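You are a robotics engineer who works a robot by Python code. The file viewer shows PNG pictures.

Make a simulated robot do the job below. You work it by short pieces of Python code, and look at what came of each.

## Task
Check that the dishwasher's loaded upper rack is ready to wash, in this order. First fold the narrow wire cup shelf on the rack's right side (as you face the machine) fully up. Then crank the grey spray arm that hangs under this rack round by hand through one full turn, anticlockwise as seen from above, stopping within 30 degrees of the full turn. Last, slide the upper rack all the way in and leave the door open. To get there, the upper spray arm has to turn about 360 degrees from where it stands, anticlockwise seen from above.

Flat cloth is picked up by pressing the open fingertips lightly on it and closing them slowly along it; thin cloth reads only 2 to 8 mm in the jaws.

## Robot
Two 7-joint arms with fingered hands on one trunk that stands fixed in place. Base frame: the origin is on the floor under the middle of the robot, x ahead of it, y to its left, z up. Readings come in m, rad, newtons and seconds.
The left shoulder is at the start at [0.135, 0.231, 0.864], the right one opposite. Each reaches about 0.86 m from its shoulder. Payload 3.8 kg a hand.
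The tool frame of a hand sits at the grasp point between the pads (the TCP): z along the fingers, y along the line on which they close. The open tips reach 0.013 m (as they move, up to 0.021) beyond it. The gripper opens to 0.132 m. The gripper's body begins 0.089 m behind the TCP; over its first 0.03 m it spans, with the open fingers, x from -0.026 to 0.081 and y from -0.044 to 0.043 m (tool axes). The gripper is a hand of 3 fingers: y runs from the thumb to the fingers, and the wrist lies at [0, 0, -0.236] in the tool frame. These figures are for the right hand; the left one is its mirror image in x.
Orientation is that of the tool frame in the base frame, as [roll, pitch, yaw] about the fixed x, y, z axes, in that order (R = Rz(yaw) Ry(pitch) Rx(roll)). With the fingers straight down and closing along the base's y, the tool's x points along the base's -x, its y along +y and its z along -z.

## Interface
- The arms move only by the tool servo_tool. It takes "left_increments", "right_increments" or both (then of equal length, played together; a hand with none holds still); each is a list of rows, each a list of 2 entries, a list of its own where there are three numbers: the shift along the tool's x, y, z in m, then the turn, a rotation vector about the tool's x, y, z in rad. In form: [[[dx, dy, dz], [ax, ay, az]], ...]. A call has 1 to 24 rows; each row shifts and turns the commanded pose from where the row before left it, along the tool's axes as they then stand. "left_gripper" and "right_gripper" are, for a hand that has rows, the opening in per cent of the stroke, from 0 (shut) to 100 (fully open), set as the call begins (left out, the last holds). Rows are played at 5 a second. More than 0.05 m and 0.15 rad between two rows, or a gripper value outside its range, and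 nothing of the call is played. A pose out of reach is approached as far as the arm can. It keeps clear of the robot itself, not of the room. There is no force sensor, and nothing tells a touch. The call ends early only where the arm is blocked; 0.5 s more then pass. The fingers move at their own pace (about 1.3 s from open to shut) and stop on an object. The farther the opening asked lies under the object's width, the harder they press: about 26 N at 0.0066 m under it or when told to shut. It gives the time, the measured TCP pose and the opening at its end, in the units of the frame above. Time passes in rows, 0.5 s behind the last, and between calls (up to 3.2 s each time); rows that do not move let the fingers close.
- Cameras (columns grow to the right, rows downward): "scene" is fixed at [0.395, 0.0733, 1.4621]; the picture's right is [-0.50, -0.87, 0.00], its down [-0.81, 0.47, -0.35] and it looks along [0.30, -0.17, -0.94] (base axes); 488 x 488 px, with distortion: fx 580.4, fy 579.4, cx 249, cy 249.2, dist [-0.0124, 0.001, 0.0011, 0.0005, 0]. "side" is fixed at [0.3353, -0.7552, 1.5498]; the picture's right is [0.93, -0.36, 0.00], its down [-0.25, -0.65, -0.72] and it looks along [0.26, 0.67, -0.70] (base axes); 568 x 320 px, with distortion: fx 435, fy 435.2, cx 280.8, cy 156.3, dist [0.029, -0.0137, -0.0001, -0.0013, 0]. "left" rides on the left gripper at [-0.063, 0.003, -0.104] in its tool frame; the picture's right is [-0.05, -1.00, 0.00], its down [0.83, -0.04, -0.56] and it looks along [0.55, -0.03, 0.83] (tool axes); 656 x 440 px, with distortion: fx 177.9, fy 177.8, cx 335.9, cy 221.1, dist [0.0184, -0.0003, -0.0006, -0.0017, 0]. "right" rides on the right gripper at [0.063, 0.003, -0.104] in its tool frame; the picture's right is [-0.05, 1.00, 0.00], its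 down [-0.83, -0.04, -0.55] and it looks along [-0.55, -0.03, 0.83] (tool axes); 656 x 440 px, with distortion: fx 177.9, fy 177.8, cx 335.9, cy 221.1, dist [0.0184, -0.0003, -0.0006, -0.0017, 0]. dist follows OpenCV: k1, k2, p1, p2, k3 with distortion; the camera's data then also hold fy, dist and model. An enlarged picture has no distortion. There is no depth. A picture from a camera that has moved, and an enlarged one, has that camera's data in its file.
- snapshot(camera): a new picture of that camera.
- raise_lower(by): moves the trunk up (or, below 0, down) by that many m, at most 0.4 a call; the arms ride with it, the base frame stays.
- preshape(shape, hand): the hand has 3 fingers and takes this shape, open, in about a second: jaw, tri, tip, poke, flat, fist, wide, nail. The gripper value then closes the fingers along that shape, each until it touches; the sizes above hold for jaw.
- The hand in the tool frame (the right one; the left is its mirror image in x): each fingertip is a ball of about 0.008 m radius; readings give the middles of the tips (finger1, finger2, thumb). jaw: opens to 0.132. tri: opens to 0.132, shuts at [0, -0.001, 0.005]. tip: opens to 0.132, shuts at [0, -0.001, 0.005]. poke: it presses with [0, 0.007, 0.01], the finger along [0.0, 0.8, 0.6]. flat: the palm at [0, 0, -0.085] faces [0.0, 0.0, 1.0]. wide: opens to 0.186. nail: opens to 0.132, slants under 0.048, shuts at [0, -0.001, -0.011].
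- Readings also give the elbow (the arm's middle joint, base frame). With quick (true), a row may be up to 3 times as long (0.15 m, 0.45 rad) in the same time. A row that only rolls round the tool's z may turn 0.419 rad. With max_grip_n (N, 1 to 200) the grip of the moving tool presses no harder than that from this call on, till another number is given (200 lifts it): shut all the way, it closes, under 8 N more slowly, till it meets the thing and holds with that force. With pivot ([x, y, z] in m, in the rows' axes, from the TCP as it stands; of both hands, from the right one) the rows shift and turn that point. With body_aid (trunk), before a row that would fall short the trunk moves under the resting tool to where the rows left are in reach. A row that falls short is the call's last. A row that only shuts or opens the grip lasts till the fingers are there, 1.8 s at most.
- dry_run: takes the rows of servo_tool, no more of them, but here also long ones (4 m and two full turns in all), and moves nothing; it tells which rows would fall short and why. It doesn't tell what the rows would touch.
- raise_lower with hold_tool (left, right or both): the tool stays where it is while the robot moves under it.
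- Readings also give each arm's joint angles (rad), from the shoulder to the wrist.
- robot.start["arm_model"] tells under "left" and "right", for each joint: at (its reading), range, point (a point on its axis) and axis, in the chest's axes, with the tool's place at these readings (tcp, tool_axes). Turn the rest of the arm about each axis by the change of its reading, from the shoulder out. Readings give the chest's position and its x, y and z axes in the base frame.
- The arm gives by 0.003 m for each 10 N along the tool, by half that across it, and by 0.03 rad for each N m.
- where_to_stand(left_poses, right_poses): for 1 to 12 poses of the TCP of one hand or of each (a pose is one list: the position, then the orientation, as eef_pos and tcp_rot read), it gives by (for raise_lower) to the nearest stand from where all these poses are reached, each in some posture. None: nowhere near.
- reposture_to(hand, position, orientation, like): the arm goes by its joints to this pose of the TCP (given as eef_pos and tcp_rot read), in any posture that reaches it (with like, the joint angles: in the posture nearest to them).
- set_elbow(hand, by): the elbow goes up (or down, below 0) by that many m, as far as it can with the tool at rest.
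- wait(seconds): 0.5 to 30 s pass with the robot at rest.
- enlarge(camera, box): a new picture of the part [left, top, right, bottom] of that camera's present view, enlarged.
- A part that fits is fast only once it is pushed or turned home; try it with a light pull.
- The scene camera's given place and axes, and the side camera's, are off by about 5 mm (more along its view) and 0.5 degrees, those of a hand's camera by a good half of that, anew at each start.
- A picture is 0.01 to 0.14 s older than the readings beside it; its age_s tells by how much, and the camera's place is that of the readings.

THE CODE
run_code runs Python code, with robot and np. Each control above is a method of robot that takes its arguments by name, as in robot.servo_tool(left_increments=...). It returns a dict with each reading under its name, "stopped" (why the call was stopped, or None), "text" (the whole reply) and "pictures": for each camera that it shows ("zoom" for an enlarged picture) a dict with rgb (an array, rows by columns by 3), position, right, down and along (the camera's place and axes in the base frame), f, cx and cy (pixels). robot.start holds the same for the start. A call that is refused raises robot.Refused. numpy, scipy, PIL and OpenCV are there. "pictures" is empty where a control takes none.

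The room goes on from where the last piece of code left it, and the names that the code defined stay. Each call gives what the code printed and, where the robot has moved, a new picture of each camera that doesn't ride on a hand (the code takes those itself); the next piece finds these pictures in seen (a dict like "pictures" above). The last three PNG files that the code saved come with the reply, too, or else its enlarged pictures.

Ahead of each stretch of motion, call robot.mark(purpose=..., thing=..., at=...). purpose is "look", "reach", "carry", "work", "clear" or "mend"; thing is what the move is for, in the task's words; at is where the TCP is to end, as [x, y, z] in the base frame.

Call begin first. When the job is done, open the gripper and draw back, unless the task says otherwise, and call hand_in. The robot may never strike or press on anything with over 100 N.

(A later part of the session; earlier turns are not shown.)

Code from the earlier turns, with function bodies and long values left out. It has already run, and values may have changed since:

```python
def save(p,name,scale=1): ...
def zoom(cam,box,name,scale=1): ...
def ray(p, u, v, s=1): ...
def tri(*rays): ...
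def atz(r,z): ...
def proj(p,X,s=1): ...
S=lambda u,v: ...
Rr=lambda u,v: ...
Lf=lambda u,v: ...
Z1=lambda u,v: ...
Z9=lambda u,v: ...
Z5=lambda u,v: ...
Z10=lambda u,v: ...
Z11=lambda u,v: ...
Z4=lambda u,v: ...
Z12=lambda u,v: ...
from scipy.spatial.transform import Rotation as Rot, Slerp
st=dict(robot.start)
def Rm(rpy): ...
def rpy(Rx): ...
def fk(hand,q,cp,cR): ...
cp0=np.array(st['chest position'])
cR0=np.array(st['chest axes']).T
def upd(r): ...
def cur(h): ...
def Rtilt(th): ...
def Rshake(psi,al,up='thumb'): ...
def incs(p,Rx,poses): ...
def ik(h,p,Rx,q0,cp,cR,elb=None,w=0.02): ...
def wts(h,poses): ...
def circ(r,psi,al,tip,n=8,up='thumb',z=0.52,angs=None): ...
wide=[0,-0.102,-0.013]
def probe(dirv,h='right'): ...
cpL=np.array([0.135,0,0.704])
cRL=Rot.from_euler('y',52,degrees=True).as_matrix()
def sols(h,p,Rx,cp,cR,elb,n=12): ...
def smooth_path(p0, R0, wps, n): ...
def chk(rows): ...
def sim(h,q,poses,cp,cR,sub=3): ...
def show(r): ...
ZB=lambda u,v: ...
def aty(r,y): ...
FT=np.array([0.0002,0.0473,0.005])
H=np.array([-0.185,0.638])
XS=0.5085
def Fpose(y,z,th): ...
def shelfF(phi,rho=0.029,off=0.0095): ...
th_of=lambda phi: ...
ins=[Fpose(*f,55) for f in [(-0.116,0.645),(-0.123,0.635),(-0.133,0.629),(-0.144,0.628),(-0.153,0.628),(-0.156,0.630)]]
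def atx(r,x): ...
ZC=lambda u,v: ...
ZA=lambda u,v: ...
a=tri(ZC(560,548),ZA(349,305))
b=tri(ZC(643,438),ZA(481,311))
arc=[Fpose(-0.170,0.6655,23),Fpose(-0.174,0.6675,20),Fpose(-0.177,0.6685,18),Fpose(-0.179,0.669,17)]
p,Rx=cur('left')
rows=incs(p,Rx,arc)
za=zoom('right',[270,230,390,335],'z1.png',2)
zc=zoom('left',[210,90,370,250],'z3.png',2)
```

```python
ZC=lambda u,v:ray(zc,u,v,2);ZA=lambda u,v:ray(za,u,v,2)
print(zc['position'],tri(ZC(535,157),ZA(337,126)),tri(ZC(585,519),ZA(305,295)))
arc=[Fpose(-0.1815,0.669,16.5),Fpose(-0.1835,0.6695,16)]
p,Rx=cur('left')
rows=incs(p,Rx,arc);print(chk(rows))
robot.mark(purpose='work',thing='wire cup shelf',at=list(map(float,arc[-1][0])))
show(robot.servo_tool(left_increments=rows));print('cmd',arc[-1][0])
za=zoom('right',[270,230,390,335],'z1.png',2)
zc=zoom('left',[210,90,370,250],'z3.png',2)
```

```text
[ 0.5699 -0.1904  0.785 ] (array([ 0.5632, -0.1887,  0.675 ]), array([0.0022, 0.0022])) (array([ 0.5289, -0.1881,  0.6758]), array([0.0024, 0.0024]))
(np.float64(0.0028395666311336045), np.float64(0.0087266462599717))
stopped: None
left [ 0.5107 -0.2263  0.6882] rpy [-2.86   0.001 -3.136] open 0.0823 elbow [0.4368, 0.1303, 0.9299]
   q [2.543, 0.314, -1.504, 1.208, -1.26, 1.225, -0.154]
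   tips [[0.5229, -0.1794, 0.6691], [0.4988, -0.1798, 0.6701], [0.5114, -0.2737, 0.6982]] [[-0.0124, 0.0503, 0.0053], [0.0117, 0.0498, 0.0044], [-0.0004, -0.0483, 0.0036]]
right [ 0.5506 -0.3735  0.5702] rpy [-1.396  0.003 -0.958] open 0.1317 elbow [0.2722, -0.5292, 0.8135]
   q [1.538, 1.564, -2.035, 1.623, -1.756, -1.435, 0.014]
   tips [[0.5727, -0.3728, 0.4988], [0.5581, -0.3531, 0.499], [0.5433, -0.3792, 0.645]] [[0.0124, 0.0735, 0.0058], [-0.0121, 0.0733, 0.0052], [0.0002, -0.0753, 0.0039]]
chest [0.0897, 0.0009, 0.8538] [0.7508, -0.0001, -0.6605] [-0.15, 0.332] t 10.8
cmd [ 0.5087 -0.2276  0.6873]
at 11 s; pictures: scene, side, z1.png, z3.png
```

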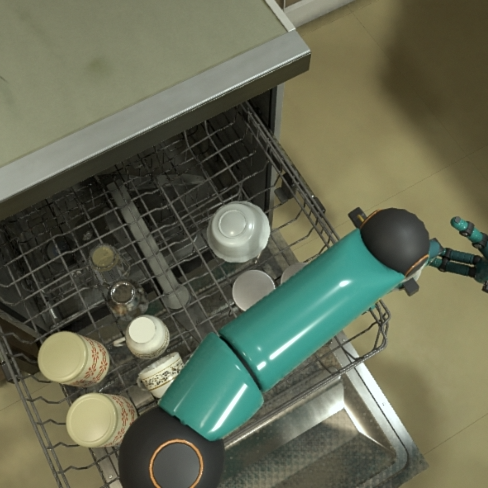

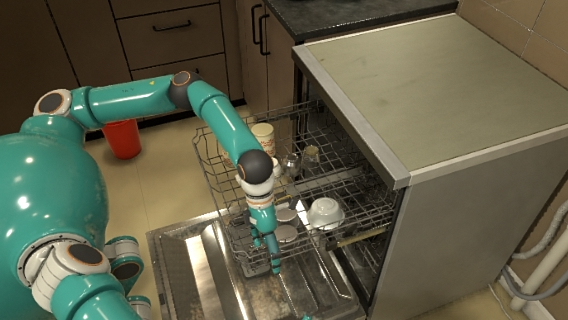

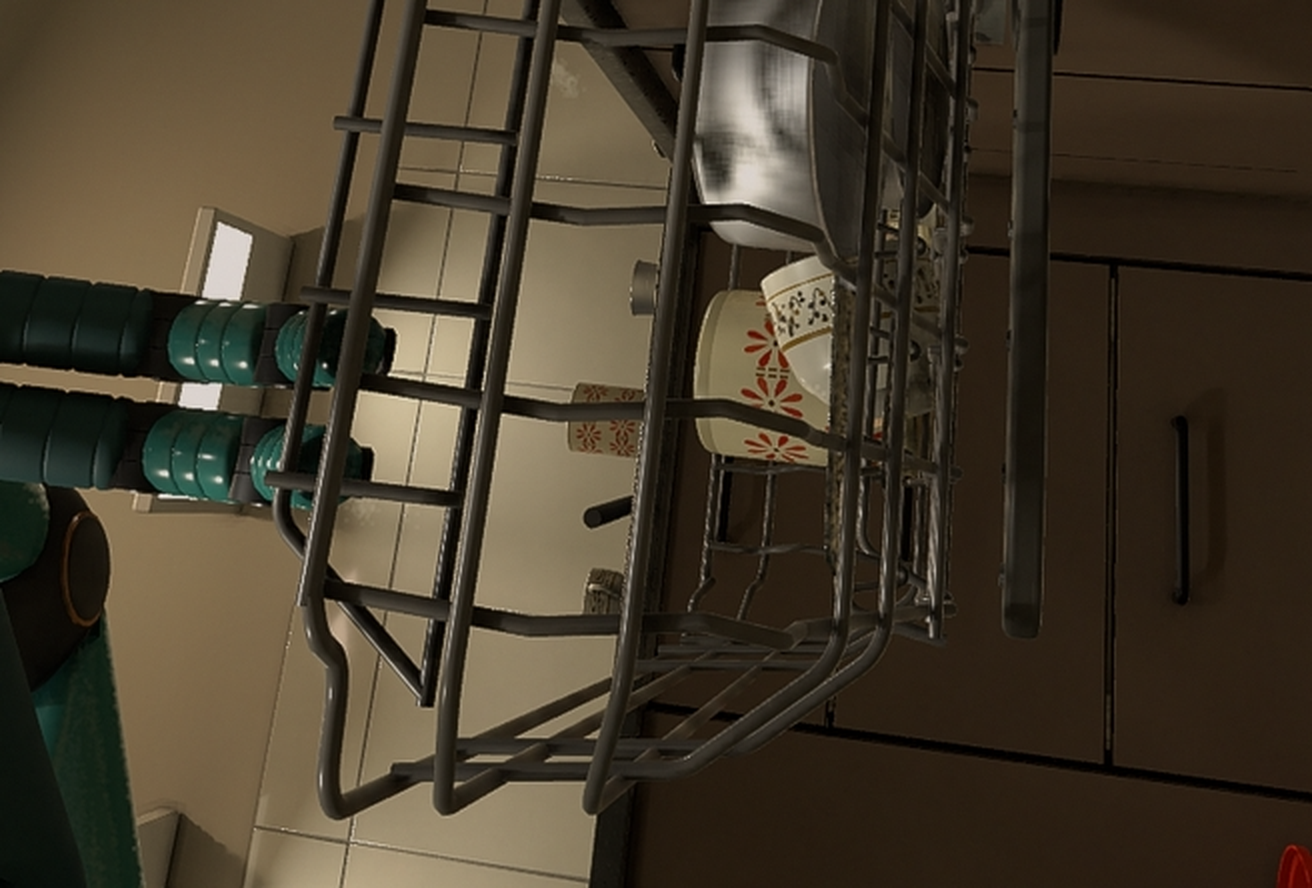

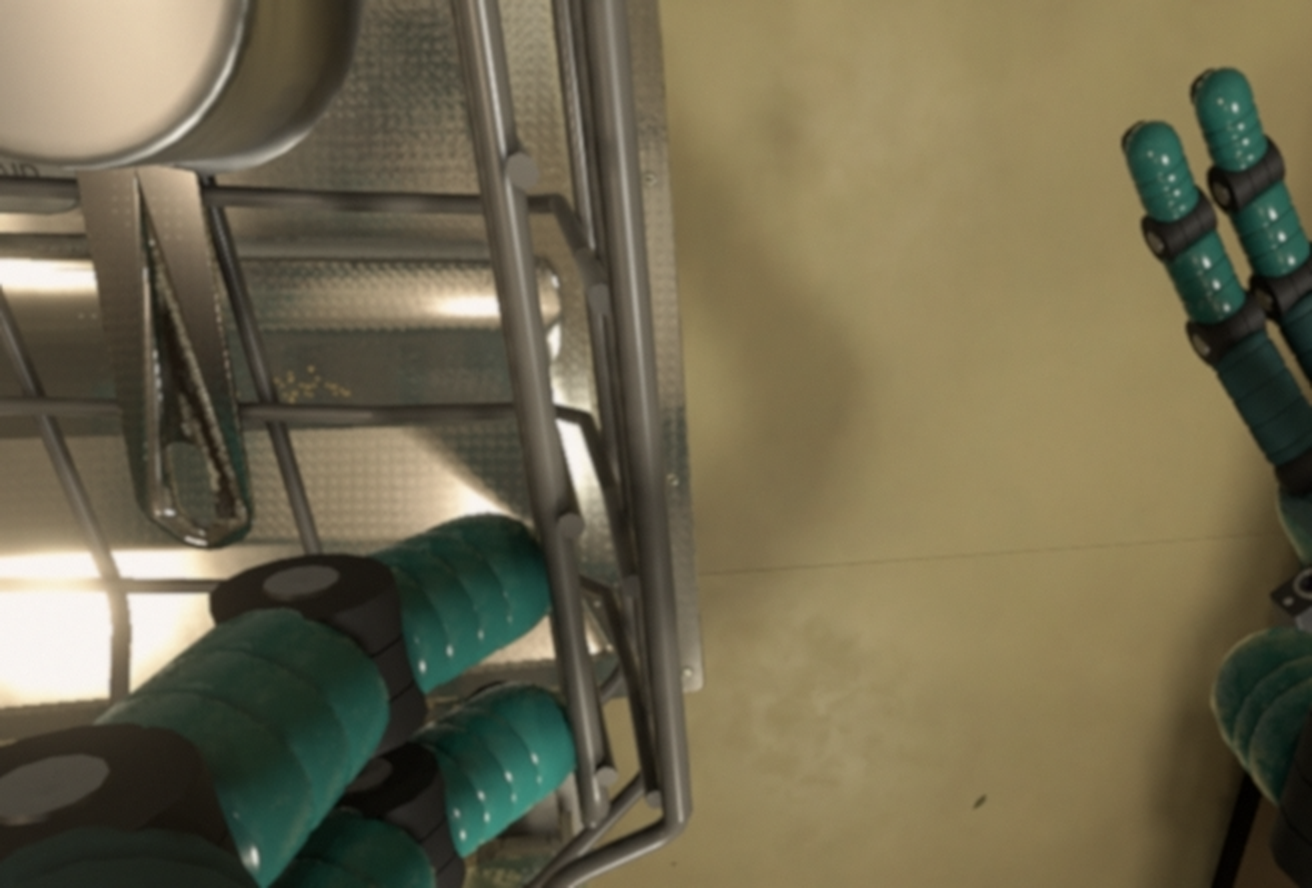

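```python
np.set_printoptions(precision=3)
def Rpush(pitch,yaw=0):
    # hand pointing down (pitch 0) to forward (pitch 90), fingers on the forward/upper side
    a=np.radians(pitch);z=np.array([np.sin(a),0,-np.cos(a)]);y=np.array([np.cos(a),0,np.sin(a)])
    return Rot.from_euler('z',yaw,degrees=True).as_matrix()@np.stack([np.cross(y,z),y,z],1)
p,Rx=cur('left')
back=[(p+np.array([0,0.008,0.001]),Rx),(p+np.array([0,0.022,0.008]),Rx)]
pathL=back+smooth_path(*back[-1],[(np.array([0.51,-0.12,0.82]),Rtilt(15)),(np.array([0.46,0.18,0.84]),Rpush(10,40)),(np.array([0.39,0.30,0.85]),Rpush(15,15))],18)
rowsL=incs(p,Rx,pathL);print(chk(rowsL),robot.dry_run(left_increments=rowsL)['text'])
o=sim('left',st['left_joint angles'],pathL,cp0,cR0)
for x,w in list(zip(o,pathL))[1::3]: print('  ',w[0],x[0],x[1],x[2],round(x[3],3))
# right arm
HUB=np.array([0.680,0.049])
def crank(r,psi,al,a0,a1,n,tip,z=0.522,dpsi=0):
    out=[]
    for a in np.radians(np.linspace(a0,a1,n)):
        Rx=Rshake(psi+dpsi*np.sin(a),al);out.append((np.array([HUB[0]+r*np.cos(a),HUB[1]+r*np.sin(a),z])-Rx@np.array(tip),Rx))
    return out
p,Rx=cur('right')
for ez in (0.81,0.72,0.67):
    q,e,er,pts=ik('right',p,Rx,np.array(st['right_joint angles']),cp0,cR0,elb=np.array({0.81:[0.27,-0.53,0.81],0.72:[0.13,-0.54,0.72],0.67:[0.085,-0.52,0.67]}[ez]),w=0.001)
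    print('elbow',pts[3],q)
    for t in np.linspace(0,1,6)[1:]:
        q=sim('right',q,[(p-[0,0,0.15*t],Rx)],cp0+t*(cpL-cp0),Rot.from_euler('y',41.3+t*10.7,degrees=True).as_matrix())[0][0]
    for psi in (45,):
        c=crank(0.085,psi,15,-25,335,25,wide)
        path=smooth_path(p-[0,0,0.15],Rx,[c[0]],12)+c
        o=sim('right',q,path,cpL,cRL)
        for x in o[2::4]: print('    ',x[0],'elb',x[1],'wr',x[2],round(x[3],3))
```

```text
(np.float64(0.04181403302868065), np.float64(0.09744418903225077)) every row is in reach
left fingertips at the last pose, as now bent (base frame): [[0.44, 0.3, 0.859], [0.433, 0.323, 0.859], [0.344, 0.287, 0.834]]
   [ 0.511 -0.204  0.696] [ 2.547  0.389 -1.502  1.296 -1.259  1.228 -0.138] [0.442 0.152 0.934] [ 0.51  -0.139  0.923] 0.0
   [ 0.504 -0.126  0.761] [ 2.625  0.61  -1.446  1.491 -1.184  1.372 -0.23 ] [0.439 0.218 0.974] [ 0.504 -0.074  0.992] 0.0
   [ 0.489 -0.029  0.8  ] [ 2.669  0.844 -1.402  1.701 -1.135  1.531 -0.442] [0.425 0.291 0.997] [0.486 0.    1.034] 0.0
   [0.47  0.065 0.822] [ 2.692  1.074 -1.356  1.902 -1.112  1.669 -0.696] [0.398 0.36  1.004] [0.457 0.072 1.058] 0.0
   [0.446 0.156 0.836] [ 2.701  1.324 -1.294  2.096 -1.103  1.784 -1.001] [0.354 0.429 0.998] [0.419 0.146 1.071] 0.0
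   [0.417 0.243 0.845] [ 2.7    1.623 -1.21   2.267 -1.094  1.866 -1.398] [0.286 0.495 0.979] [0.37  0.225 1.076] 0.0
   [0.39 0.3  0.85] [ 2.708  1.873 -1.154  2.347 -1.075  1.892 -1.754] [0.217 0.532 0.955] [0.331 0.284 1.078] 0.0
elbow [ 0.268 -0.529  0.813] [ 1.504  1.568 -1.992  1.615 -1.767 -1.428  0.024]
     [ 1.686  1.549 -1.87   1.792 -1.718 -1.282 -0.185] elb [ 0.33  -0.518  0.642] wr [ 0.422 -0.416  0.376] 0.0
     [ 1.834  1.188 -1.756  1.633 -1.538 -1.071 -0.318] elb [ 0.408 -0.441  0.588] wr [ 0.521 -0.27   0.371] 0.0
     [ 1.951  0.754 -1.705  1.162 -1.51  -0.935 -0.208] elb [ 0.462 -0.312  0.552] wr [ 0.614 -0.134  0.366] 0.0
     [ 1.977  0.577 -1.695  0.964 -1.505 -0.894 -0.171] elb [ 0.467 -0.256  0.542] wr [ 0.631 -0.078  0.366] 0.0
     [ 1.945  0.482 -1.631  1.068 -1.387 -0.884 -0.435] elb [ 0.459 -0.228  0.526] wr [ 0.582 -0.008  0.366] 0.0
     [ 1.85   0.595 -1.612  1.45  -1.287 -0.98  -0.757] elb [ 0.447 -0.272  0.51 ] wr [ 0.497 -0.015  0.366] 0.0
     [ 1.786  0.821 -1.651  1.711 -1.346 -1.051 -0.782] elb [ 0.432 -0.347  0.52 ] wr [ 0.461 -0.092  0.366] 0.0
     [ 1.82   0.965 -1.672  1.634 -1.463 -1.018 -0.526] elb [ 0.43  -0.384  0.549] wr [ 0.51  -0.162  0.366] 0.0
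     [ 1.909  0.838 -1.674  1.283 -1.535 -0.943 -0.253] elb [ 0.453 -0.341  0.552] wr [ 0.595 -0.155  0.366] 0.0
elbow [ 0.131 -0.542  0.718] [ 0.373  1.292 -0.315  1.591 -2.432 -0.883  0.358]
     [ 0.608  1.207 -0.296  1.764 -2.409 -0.676  0.189] elb [ 0.187 -0.524  0.526] wr [ 0.422 -0.416  0.376] 0.0
     [ 1.084  0.9   -0.527  1.614 -2.488 -0.423  0.116] elb [ 0.283 -0.433  0.448] wr [ 0.521 -0.27   0.371] 0.0
     [ 1.494  0.585 -0.734  1.152 -2.56  -0.462  0.153] elb [ 0.383 -0.306  0.446] wr [ 0.614 -0.134  0.366] 0.0
     [ 1.605  0.438 -0.766  0.955 -2.576 -0.494  0.142] elb [ 0.403 -0.25   0.455] wr [ 0.631 -0.078  0.366] 0.0
     [ 1.516  0.276 -0.67   1.057 -2.581 -0.385 -0.074] elb [ 0.371 -0.211  0.428] wr [ 0.582 -0.008  0.366] 0.0
     [ 1.238  0.252 -0.582  1.432 -2.61  -0.228 -0.258] elb [ 0.293 -0.233  0.382] wr [ 0.497 -0.015  0.366] 0.0
     [ 1.065  0.436 -0.557  1.691 -2.585 -0.206 -0.222] elb [ 0.253 -0.306  0.375] wr [ 0.461 -0.092  0.366] 0.0
     [ 1.153  0.659 -0.587  1.616 -2.519 -0.324 -0.049] elb [ 0.293 -0.363  0.409] wr [ 0.51  -0.162  0.366] 0.0
     [ 1.424  0.651 -0.722  1.271 -2.522 -0.449  0.118] elb [ 0.367 -0.333  0.442] wr [ 0.595 -0.155  0.366] 0.0
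elbow [ 0.095 -0.517  0.668] [ 0.317  1.065 -0.026  1.587 -2.862 -0.765  0.656]
     [ 0.557  0.999 -0.069  1.761 -2.86  -0.564  0.531] elb [ 0.154 -0.496  0.481] wr [ 0.422 -0.416  0.376] 0.0
     [ 1.029  0.797 -0.38   1.611 -2.862 -0.367  0.403] elb [ 0.266 -0.415  0.427] wr [ 0.521 -0.27   0.371] 0.0
     [ 1.445  0.519 -0.587  1.149 -2.862 -0.424  0.344] elb [ 0.37  -0.294  0.432] wr [ 0.614 -0.134  0.366] 0.0
     [ 1.56   0.381 -0.613  0.953 -2.861 -0.461  0.3  ] elb [ 0.392 -0.24   0.443] wr [ 0.631 -0.078  0.366] 0.0
     [ 1.481  0.223 -0.554  1.054 -2.862 -0.356  0.105] elb [ 0.359 -0.2    0.42 ] wr [ 0.582 -0.008  0.366] 0.0
     [ 1.216  0.214 -0.528  1.431 -2.862 -0.209 -0.052] elb [ 0.284 -0.224  0.379] wr [ 0.497 -0.015  0.366] 0.0
     [ 1.044  0.399 -0.514  1.69  -2.83  -0.187 -0.009] elb [ 0.244 -0.298  0.372] wr [ 0.461 -0.092  0.366] 0.0
     [ 1.122  0.607 -0.515  1.614 -2.753 -0.293  0.137] elb [ 0.282 -0.353  0.4  ] wr [ 0.51  -0.162  0.366] 0.0
     [ 1.385  0.601 -0.619  1.269 -2.738 -0.416  0.261] elb [ 0.357 -0.324  0.431] wr [ 0.595 -0.155  0.366] 0.0
at 11 s; pictures: scene, side
```

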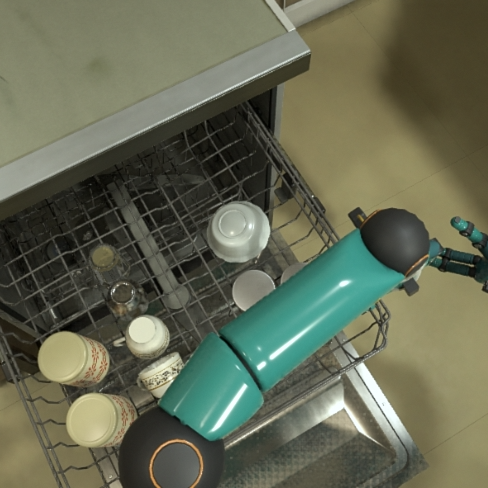

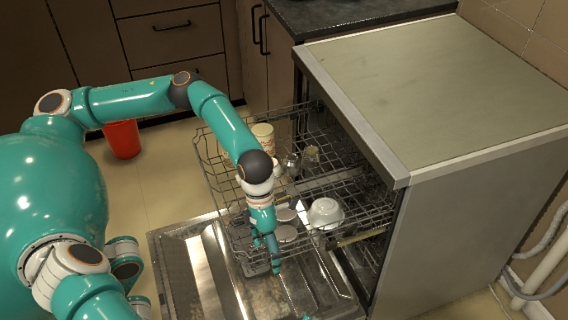

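```python
robot.mark(purpose='clear',thing='wire cup shelf',at=list(map(float,pathL[-1][0])))
show(robot.servo_tool(left_increments=rowsL))
za2=zoom('right',[270,230,390,335],'z1.png',2)
zs=zoom('scene',[250,220,410,380],'z2.png',1.5)
```

```text
stopped: None
left [0.387 0.299 0.851] rpy [2.879 0.001 1.833] open 0.0795 elbow [0.2176, 0.5298, 0.9531]
   q [2.686, 1.868, -1.11, 2.346, -1.059, 1.904, -1.744]
   tips [[0.436, 0.2992, 0.8578], [0.4296, 0.3219, 0.8584], [0.3432, 0.2864, 0.8351]] [[-0.0122, 0.0474, 0.0058], [0.0114, 0.0473, 0.0051], [-0.0004, -0.0483, 0.0036]]
right [ 0.551 -0.373  0.57 ] rpy [-1.396  0.003 -0.958] open 0.1317 elbow [0.2694, -0.5316, 0.8142]
   q [1.541, 1.571, -2.033, 1.63, -1.758, -1.433, 0.012]
   tips [[0.5727, -0.3728, 0.4988], [0.5581, -0.3531, 0.499], [0.5433, -0.3792, 0.645]] [[0.0124, 0.0735, 0.0058], [-0.0121, 0.0733, 0.0052], [0.0002, -0.0753, 0.0039]]
chest [0.0888, 0.0007, 0.8522] [0.7496, 0.0, -0.6619] [-0.15, 0.332] t 15.2
at 15 s; pictures: scene, side, z1.png, z2.png
```

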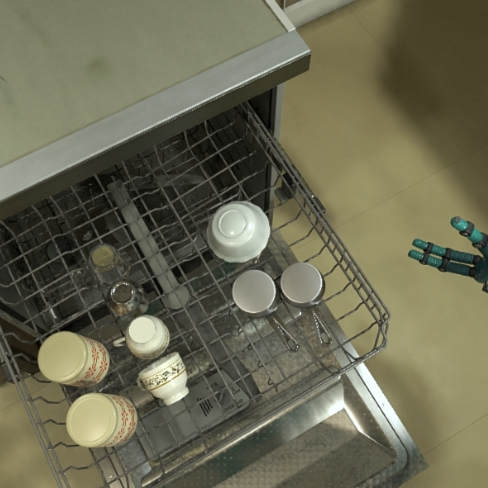

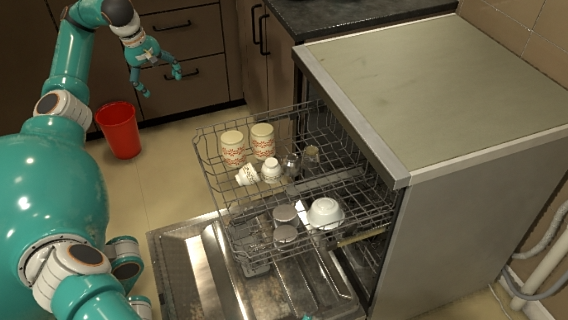

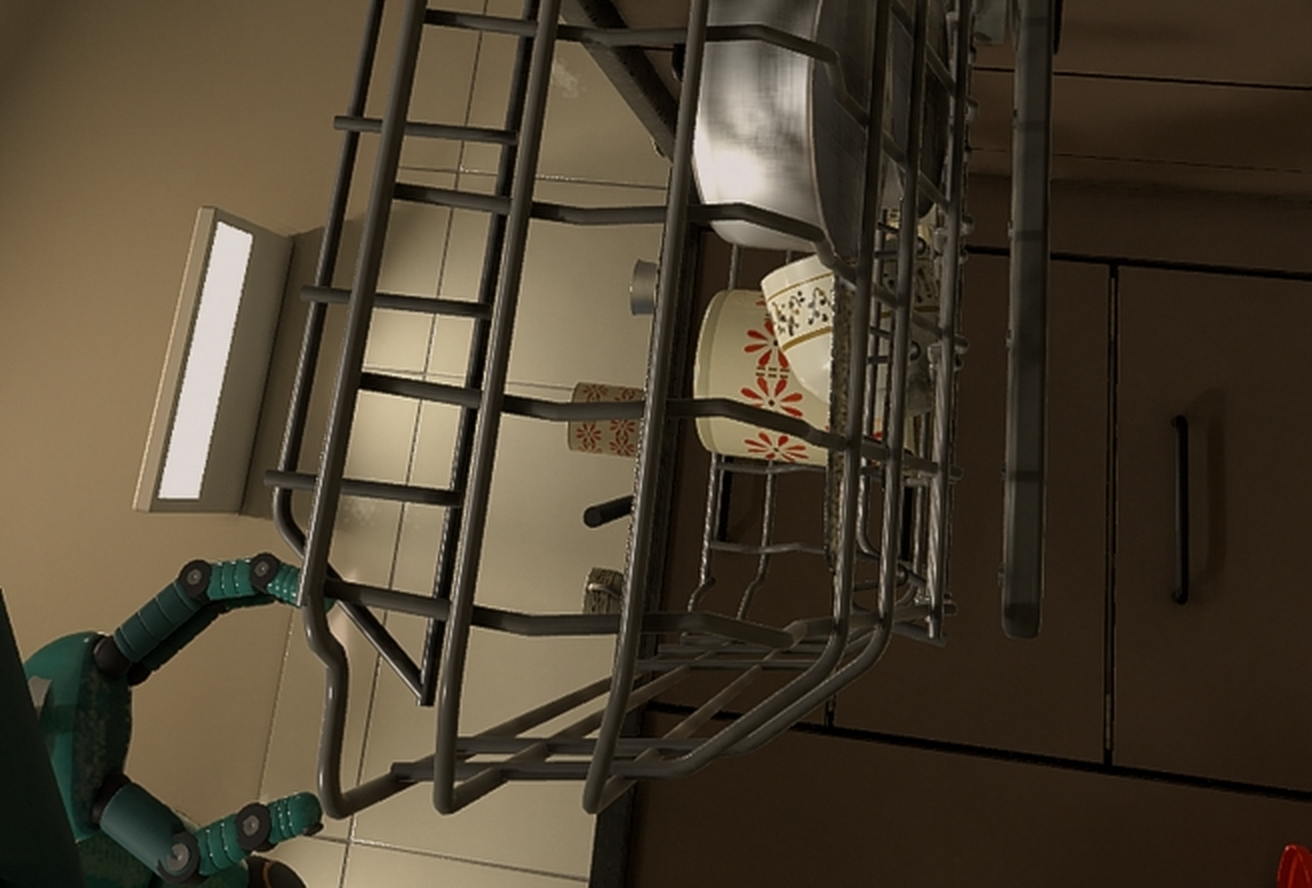

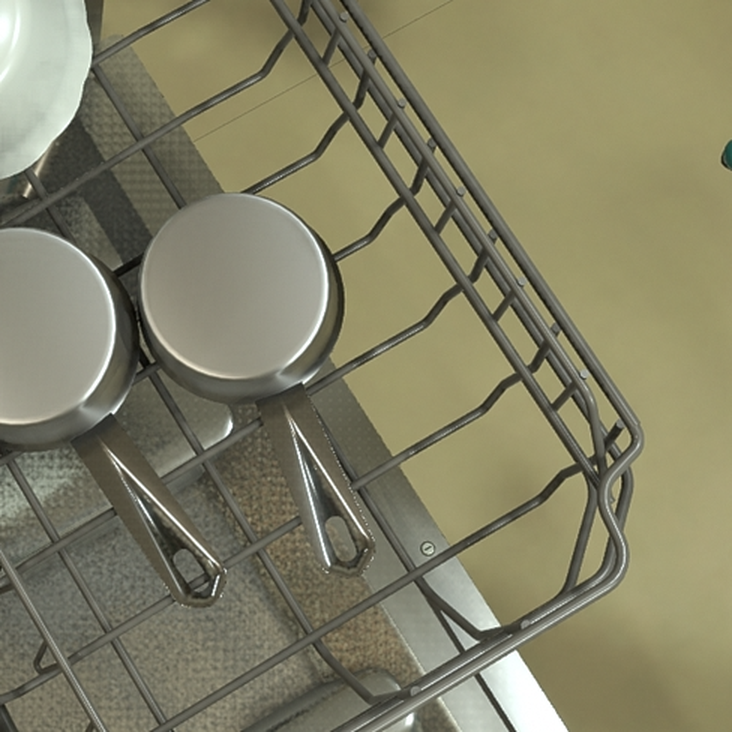

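```python
p,Rx=cur('right')
robot.mark(purpose='reach',thing='upper spray arm',at=list(map(float,p-[0,0,0.14])))
r=robot.raise_lower(by=-0.14);print(r['text'][:300]);show(r)
```

```text
time: 18.0
left_eef_pos: [0.3882, 0.2985, 0.712]
left_tcp_rot: [2.885, -0.005, 1.834]
left_opening: 0.0795
left_shape: jaw
left_fingertips: [[-0.0122, 0.0474, 0.0058], [0.0114, 0.0473, 0.0051], [-0.0004, -0.0483, 0.0036]]
left_joint angles: [2.128, 1.885, -0.286, 2.391, -0.915, 1.995, -1.639]
left_e
stopped: None
left [0.388 0.298 0.712] rpy [ 2.885 -0.005  1.834] open 0.0795 elbow [0.2594, 0.5316, 0.7944]
   q [2.128, 1.885, -0.286, 2.391, -0.915, 1.995, -1.639]
   tips [[0.4371, 0.299, 0.7184], [0.4307, 0.3217, 0.7191], [0.3441, 0.2863, 0.6963]] [[-0.0122, 0.0474, 0.0058], [0.0114, 0.0473, 0.0051], [-0.0004, -0.0483, 0.0036]]
right [ 0.551 -0.372  0.43 ] rpy [-1.396 -0.007 -0.96 ] open 0.1317 elbow [0.2396, -0.5542, 0.657]
   q [0.805, 1.649, -1.079, 1.719, -1.941, -1.271, 0.007]
   tips [[0.5731, -0.372, 0.3589], [0.5586, -0.3522, 0.3588], [0.5428, -0.377, 0.505]] [[0.0124, 0.0735, 0.0058], [-0.0121, 0.0733, 0.0052], [0.0002, -0.0753, 0.0039]]
chest [0.131, 0.0002, 0.7138] [0.6735, 0.0, -0.7392] [-0.01, 0.472] t 18.0
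at 18 s; pictures: scene, side
```

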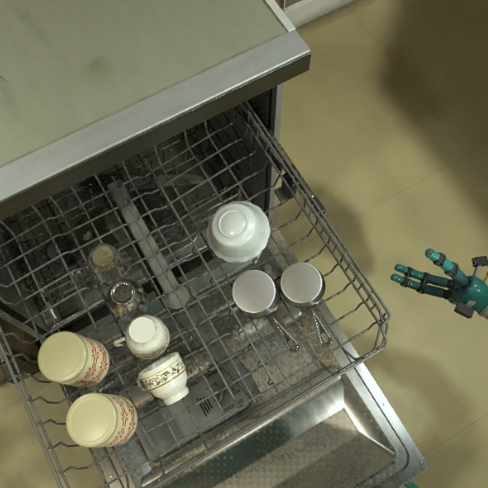

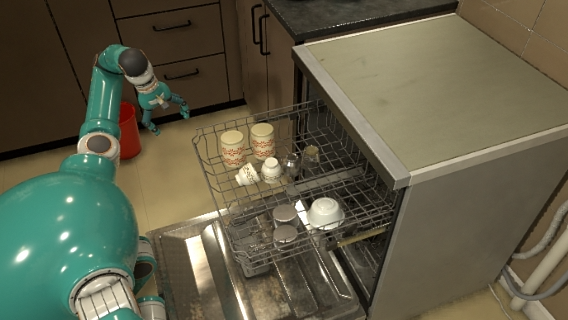

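```python
def chest(): return np.array(st['chest position']),np.array(st['chest axes']).T
cp,cR=chest()
def box_d(P,lo,hi):
    return np.linalg.norm(np.maximum(0,np.maximum(lo-P,P-hi)),axis=-1)
def clear(h,q):
    a,Ra,pts,_=fk(h,q,cp,cR)
    t=np.linspace(0,1,15)[:,None]
    P=np.vstack([pts[1]+t*(pts[3]-pts[1]),pts[3]+t*(pts[5]-pts[3]),pts[5]+t*(a-0.1*Ra[:,2]-pts[5])])
    d1=box_d(P,np.array([0.434,-0.2,0.543]),np.array([0.93,0.3,0.68])).min()
    rr=np.maximum(0,np.linalg.norm(P[:,:2]-HUB,axis=1)-0.22);d2=np.hypot(rr,np.maximum(0,0.513-P[:,2])).min()
    return round(d1,3),round(d2,3)
p,Rx=cur('right')
for el in (None,[0.17,-0.54,0.59],[0.14,-0.52,0.55]):
    q=np.array(st['right_joint angles'])
    if el is not None:
        q,e,er,pts=ik('right',p,Rx,q,cp,cR,elb=np.array(el),w=0.001);print('elbow',pts[3],q)
    for psi,al in ((45,15),(35,15)):
        c=crank(0.085,psi,al,-25,335,25,wide)
        path=smooth_path(p,Rx,[c[0]],12)+c
        o=sim('right',q,path,cp,cR)
        cl=np.array([clear('right',x[0]) for x in o]);Q=np.array([x[0] for x in o])
        print(el,psi,'min axis clearance',cl.min(0),'err',max(x[3] for x in o).round(4),'qmin',Q.min(0),'qmax',Q.max(0))
pr=robot.snapshot(camera='right')['pictures']['right'];save(pr,'r.png',2)
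zd=zoom('right',[240,130,400,340],'z1.png',2)
```

```text
None 45 min axis clearance [0.053 0.085] err 0.0001 qmin [ 0.838  0.369 -1.182  0.85  -2.09  -1.218 -0.76 ] qmax [ 1.691  1.621 -0.914  1.766 -1.851 -0.48  -0.02 ]
None 35 min axis clearance [0.066 0.093] err 0.0001 qmin [ 0.836  0.302 -1.077  0.92  -1.93  -1.217 -1.072] qmax [ 1.631  1.621 -0.907  1.789 -1.617 -0.618 -0.03 ]
elbow [ 0.156 -0.553  0.602] [ 0.288  1.37  -0.258  1.692 -2.32  -0.96   0.222]
[0.17, -0.54, 0.59] 45 min axis clearance [0.078 0.1  ] err 0.0002 qmin [ 0.348  0.235 -0.831  0.845 -2.538 -0.905 -0.308] qmax [ 1.573  1.345 -0.281  1.747 -2.327 -0.251  0.205]
[0.17, -0.54, 0.59] 35 min axis clearance [0.104 0.108] err 0.0001 qmin [ 0.344  0.076 -0.644  0.912 -2.46  -0.899 -0.611] qmax [ 1.484  1.34  -0.276  1.769 -2.32  -0.224  0.195]
elbow [ 0.116 -0.535  0.56 ] [ 0.242  1.166 -0.021  1.689 -2.643 -0.824  0.447]
[0.14, -0.52, 0.55] 45 min axis clearance [0.09  0.105] err 0.0001 qmin [ 0.297  0.17  -0.676  0.842 -2.862 -0.776 -0.049] qmax [ 1.524  1.149 -0.052  1.743 -2.649 -0.221  0.432]
[0.14, -0.52, 0.55] 35 min axis clearance [0.12  0.108] err 0.0001 qmin [ 0.294 -0.003 -0.478  0.909 -2.856 -0.767 -0.292] qmax [ 1.438  1.143 -0.047  1.766 -2.646 -0.186  0.425]
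at 18 s; pictures: r.png, z1.png
```

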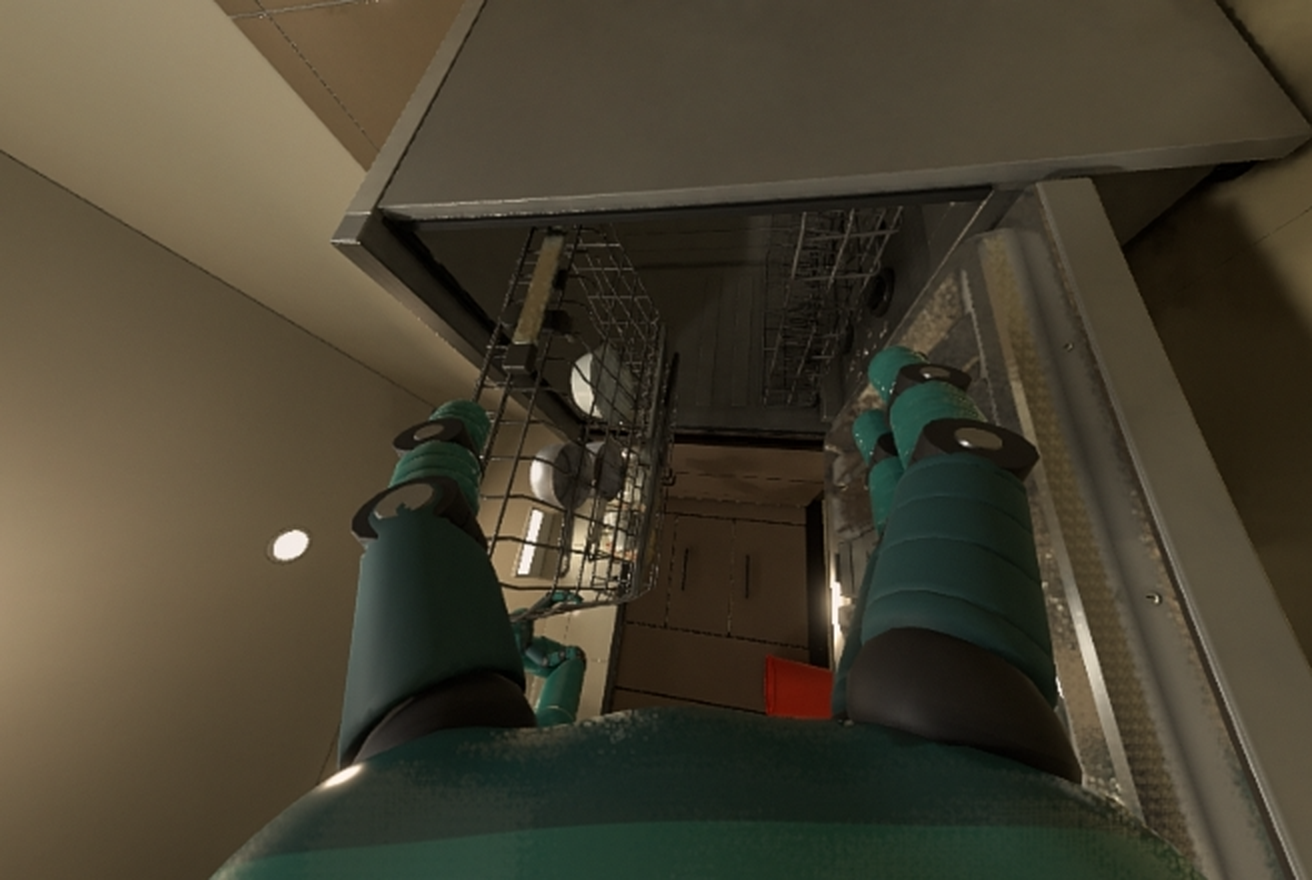

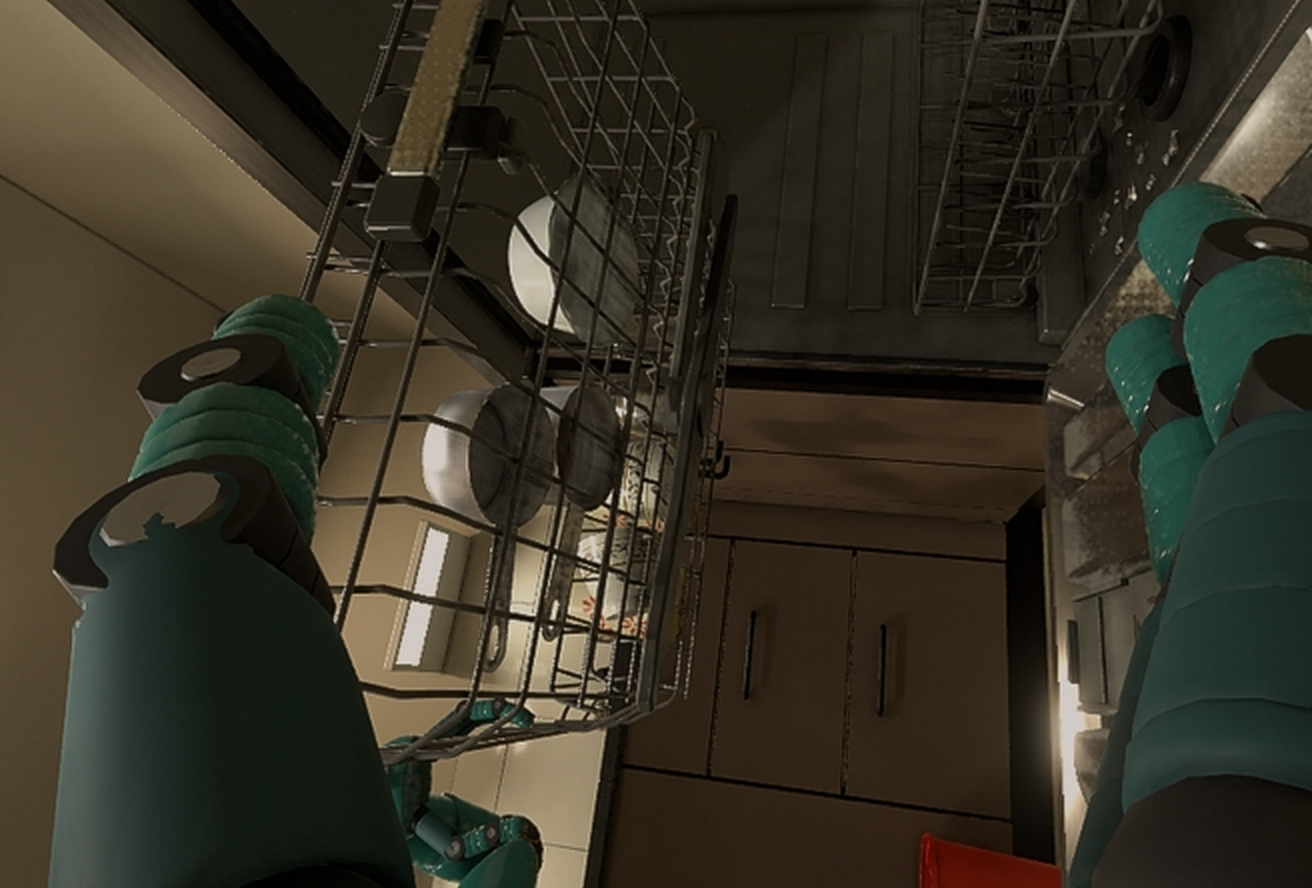

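```python
p,Rx=cur('right')
robot.mark(purpose='reach',thing='upper spray arm',at=list(map(float,p)))
show(robot.set_elbow(hand='right',by=-0.065))
show(robot.preshape(shape='wide',hand='right'))
cp,cR=chest()
TH=np.array(st['right_fingertips'][2])
p,Rx=cur('right')
for psi,al in ((35,15),(30,15),(30,12)):
    c=crank(0.085,psi,al,-25,345,25,TH)
    path=smooth_path(p,Rx,[c[0]],12)+c
    o=sim('right',st['right_joint angles'],path,cp,cR)
    cl=np.array([clear('right',x[0]) for x in o]);Q=np.array([x[0] for x in o])
    print(psi,al,'min axis clearance',cl.min(0),'err',max(x[3] for x in o).round(4),'qmin',Q.min(0),'qmax',Q.max(0))
    print(robot.dry_run(right_increments=incs(p,Rx,path[2:12:3]+c[::2]))['text'])
pr=robot.snapshot(camera='right')['pictures']['right'];save(pr,'r.png',2)
```

```text
stopped: None
left [0.388 0.299 0.712] rpy [ 2.885 -0.005  1.834] open 0.0795 elbow [0.2574, 0.535, 0.7955]
   q [2.196, 1.892, -0.36, 2.395, -0.916, 1.99, -1.642]
   tips [[0.437, 0.2991, 0.7183], [0.4306, 0.3218, 0.719], [0.344, 0.2864, 0.6962]] [[-0.0122, 0.0474, 0.0058], [0.0114, 0.0473, 0.0051], [-0.0004, -0.0483, 0.0036]]
right [ 0.551 -0.372  0.43 ] rpy [-1.396 -0.007 -0.96 ] open 0.1317 elbow [0.1506, -0.5523, 0.5935]
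   q [0.274, 1.34, -0.216, 1.691, -2.365, -0.934, 0.255]
   tips [[0.5733, -0.372, 0.3589], [0.5588, -0.3522, 0.3588], [0.543, -0.377, 0.505]] [[0.0124, 0.0735, 0.0058], [-0.0121, 0.0733, 0.0052], [0.0002, -0.0753, 0.0039]]
chest [0.131, 0.0002, 0.7134] [0.6736, 0.0, -0.7391] [-0.008, 0.474] t 19.7
stopped: None
left [0.388 0.298 0.712] rpy [ 2.885 -0.005  1.834] open 0.0795 elbow [0.2574, 0.535, 0.7955]
   q [2.196, 1.892, -0.36, 2.395, -0.916, 1.99, -1.642]
   tips [[0.4371, 0.2989, 0.7183], [0.4307, 0.3216, 0.719], [0.3441, 0.2862, 0.6962]] [[-0.0122, 0.0474, 0.0058], [0.0114, 0.0473, 0.0051], [-0.0004, -0.0483, 0.0036]]
right [ 0.551 -0.372  0.43 ] rpy [-1.395 -0.007 -0.96 ] open 0.1845 elbow [0.1486, -0.5533, 0.598]
   q [0.276, 1.342, -0.218, 1.691, -2.361, -0.935, 0.253]
   tips [[0.5631, -0.3787, 0.3279], [0.5499, -0.36, 0.3291], [0.5236, -0.3903, 0.5277]] [[0.0119, 0.1021, -0.0121], [-0.011, 0.1008, -0.0119], [0.0001, -0.1015, -0.0155]]
chest [0.131, 0.0002, 0.7134] [0.6735, 0.0, -0.7391] [-0.008, 0.474] t 20.6
35 15 min axis clearance [0.105 0.108] err 0.0002 qmin [ 0.332  0.06  -0.628  0.902 -2.52  -0.876 -0.565] qmax [ 1.484  1.313 -0.237  1.77  -2.361 -0.211  0.223]
every row is in reach
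right fingertips at the last pose, as now bent (base frame): [[0.814, 0.049, 0.326], [0.8, 0.069, 0.327], [0.762, 0.027, 0.522]]
30 15 min axis clearance [0.118 0.107] err 0.0001 qmin [ 0.33  -0.023 -0.521  0.911 -2.504 -0.872 -0.688] qmax [ 1.451  1.31  -0.234  1.78  -2.348 -0.213  0.218]
every row is in reach
right fingertips at the last pose, as now bent (base frame): [[0.816, 0.044, 0.326], [0.803, 0.065, 0.327], [0.762, 0.027, 0.521]]
30 12 min axis clearance [0.127 0.106] err 0.0002 qmin [ 0.327 -0.068 -0.463  1.011 -2.536 -0.871 -0.715] qmax [ 1.401  1.312 -0.233  1.793 -2.338 -0.104  0.218]
every row is in reach
right fingertips at the last pose, as now bent (base frame): [[0.807, 0.039, 0.323], [0.795, 0.06, 0.324], [0.763, 0.027, 0.521]]
at 21 s; pictures: scene, side, r.png
```

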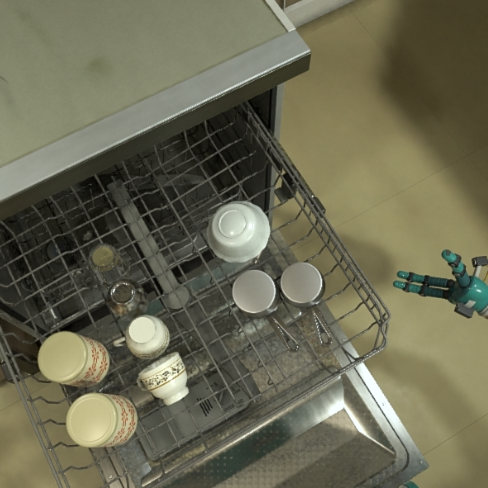

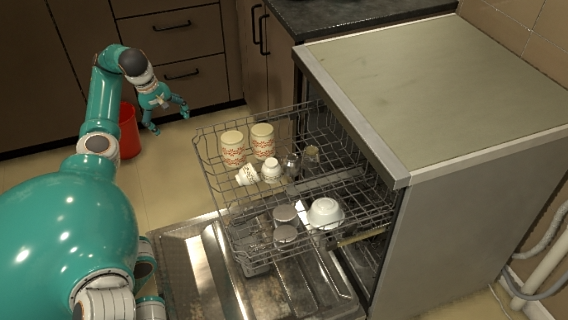

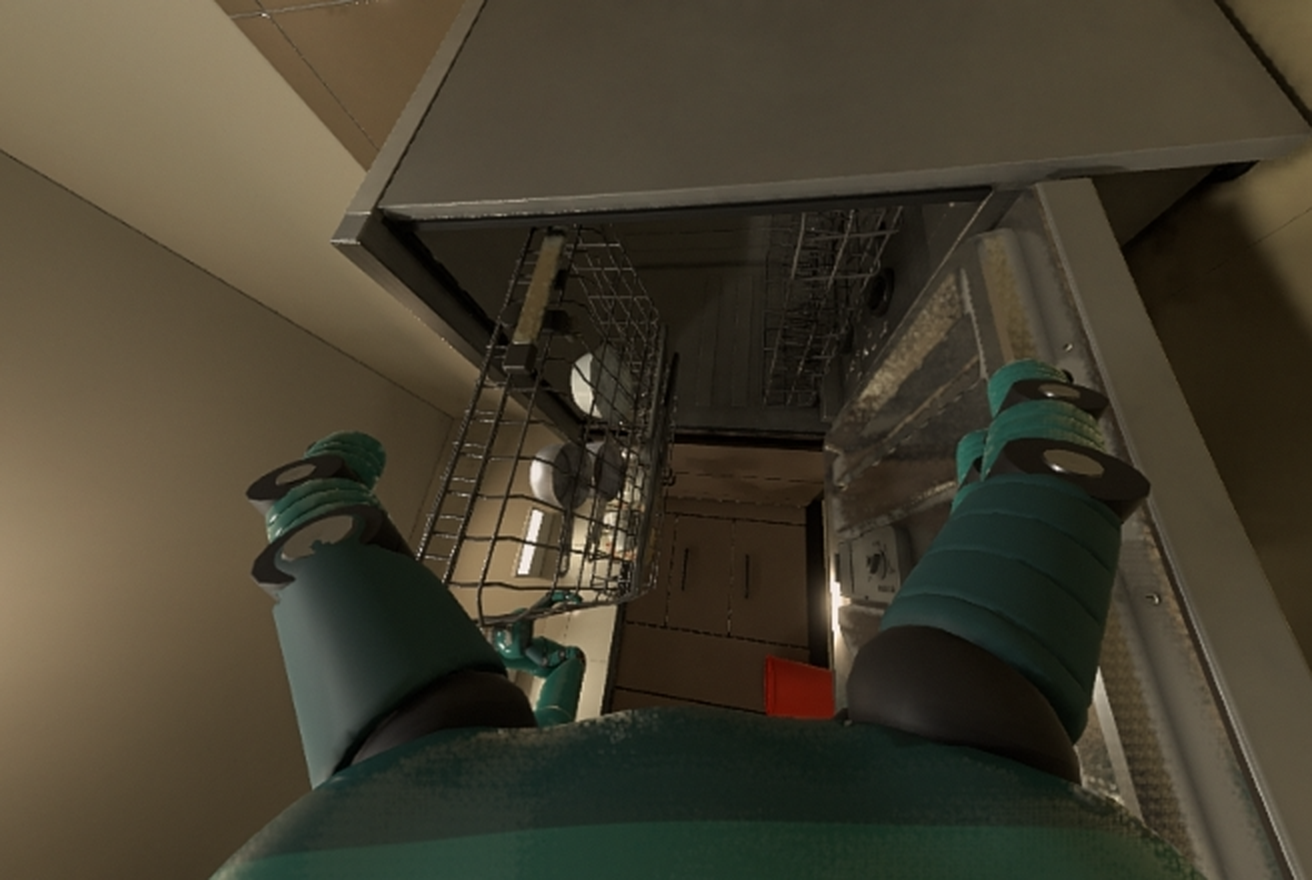

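```python
ZD=lambda u,v:ray(zd,u,v,2)
print('lower rack corner',aty(ZB(1147,500),0.27),aty(ZD(918,312),0.27),tri(ZB(1147,500),ZD(918,312)))
print('right side, tub edge',aty(ray(pr,700,203,2),-0.24),aty(ray(pr,850,196,2),-0.23))
PSI,AL,RC=32,15,0.085
def cpose(a,r=RC,z=0.522): 
    Rx=Rshake(PSI,AL);a=np.radians(a)
    return np.array([HUB[0]+r*np.cos(a),HUB[1]+r*np.sin(a),z])-Rx@TH,Rx
p,Rx=cur('right')
end=cpose(-50,z=0.515)
path=smooth_path(p,Rx,[(np.array([0.60,-0.25,0.395]),end[1]),(end[0]+[-0.07,-0.07,-0.02],end[1]),end],14)
rows=incs(p,Rx,path);print(chk(rows),robot.dry_run(right_increments=rows)['text'])
print(np.array([a+b@TH for a,b in path]))
robot.mark(purpose='reach',thing='upper spray arm',at=list(map(float,end[0])))
show(robot.servo_tool(right_increments=rows))
pr=robot.snapshot(camera='right')['pictures']['right'];save(pr,'r.png',2)
ze=zoom('scene',[90,170,270,350],'z1.png',2)
```

```text
lower rack corner [0.883 0.27  0.345] [0.886 0.27  0.345] (array([0.884, 0.271, 0.345]), array([0.001, 0.001]))
right side, tub edge [ 0.847 -0.24   0.456] [ 0.858 -0.23   0.315]
(np.float64(0.03532548148410094), np.float64(0.020275639695740547)) every row is in reach
right fingertips at the last pose, as now bent (base frame): [[0.788, 0.003, 0.319], [0.775, 0.023, 0.32], [0.735, -0.017, 0.514]]
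[[ 0.529 -0.375  0.523]
 [ 0.541 -0.345  0.516]
 [ 0.554 -0.314  0.51 ]
 [ 0.568 -0.283  0.506]
 [ 0.583 -0.252  0.503]
 [ 0.599 -0.221  0.5  ]
 [ 0.615 -0.191  0.499]
 [ 0.633 -0.16   0.499]
 [ 0.651 -0.13   0.5  ]
 [ 0.669 -0.1    0.502]
 [ 0.689 -0.071  0.505]
 [ 0.71  -0.043  0.509]
 [ 0.726 -0.025  0.513]
 [ 0.735 -0.016  0.515]]
stopped: None
left [0.388 0.298 0.712] rpy [ 2.885 -0.005  1.834] open 0.0795 elbow [0.2537, 0.5312, 0.8014]
   q [2.194, 1.895, -0.361, 2.396, -0.918, 1.984, -1.646]
   tips [[0.4371, 0.299, 0.7182], [0.4307, 0.3217, 0.7189], [0.3441, 0.2863, 0.6961]] [[-0.0122, 0.0474, 0.0058], [0.0114, 0.0473, 0.0051], [-0.0004, -0.0483, 0.0036]]
right [0.77  0.004 0.421] rpy [-1.311  0.006 -1.011] open 0.1845 elbow [0.3329, -0.2803, 0.4197]
   q [1.267, 0.408, -0.503, 1.22, -2.47, -0.375, -0.204]
   tips [[0.7882, 0.0021, 0.319], [0.776, 0.022, 0.3208], [0.7358, -0.0192, 0.5154]] [[0.0123, 0.1023, -0.0126], [-0.011, 0.1008, -0.0119], [0.0013, -0.1017, -0.016]]
chest [0.1309, 0.0002, 0.7143] [0.6734, 0.0, -0.7393] [-0.008, 0.474] t 23.7
at 24 s; pictures: scene, side, r.png, z1.png
```

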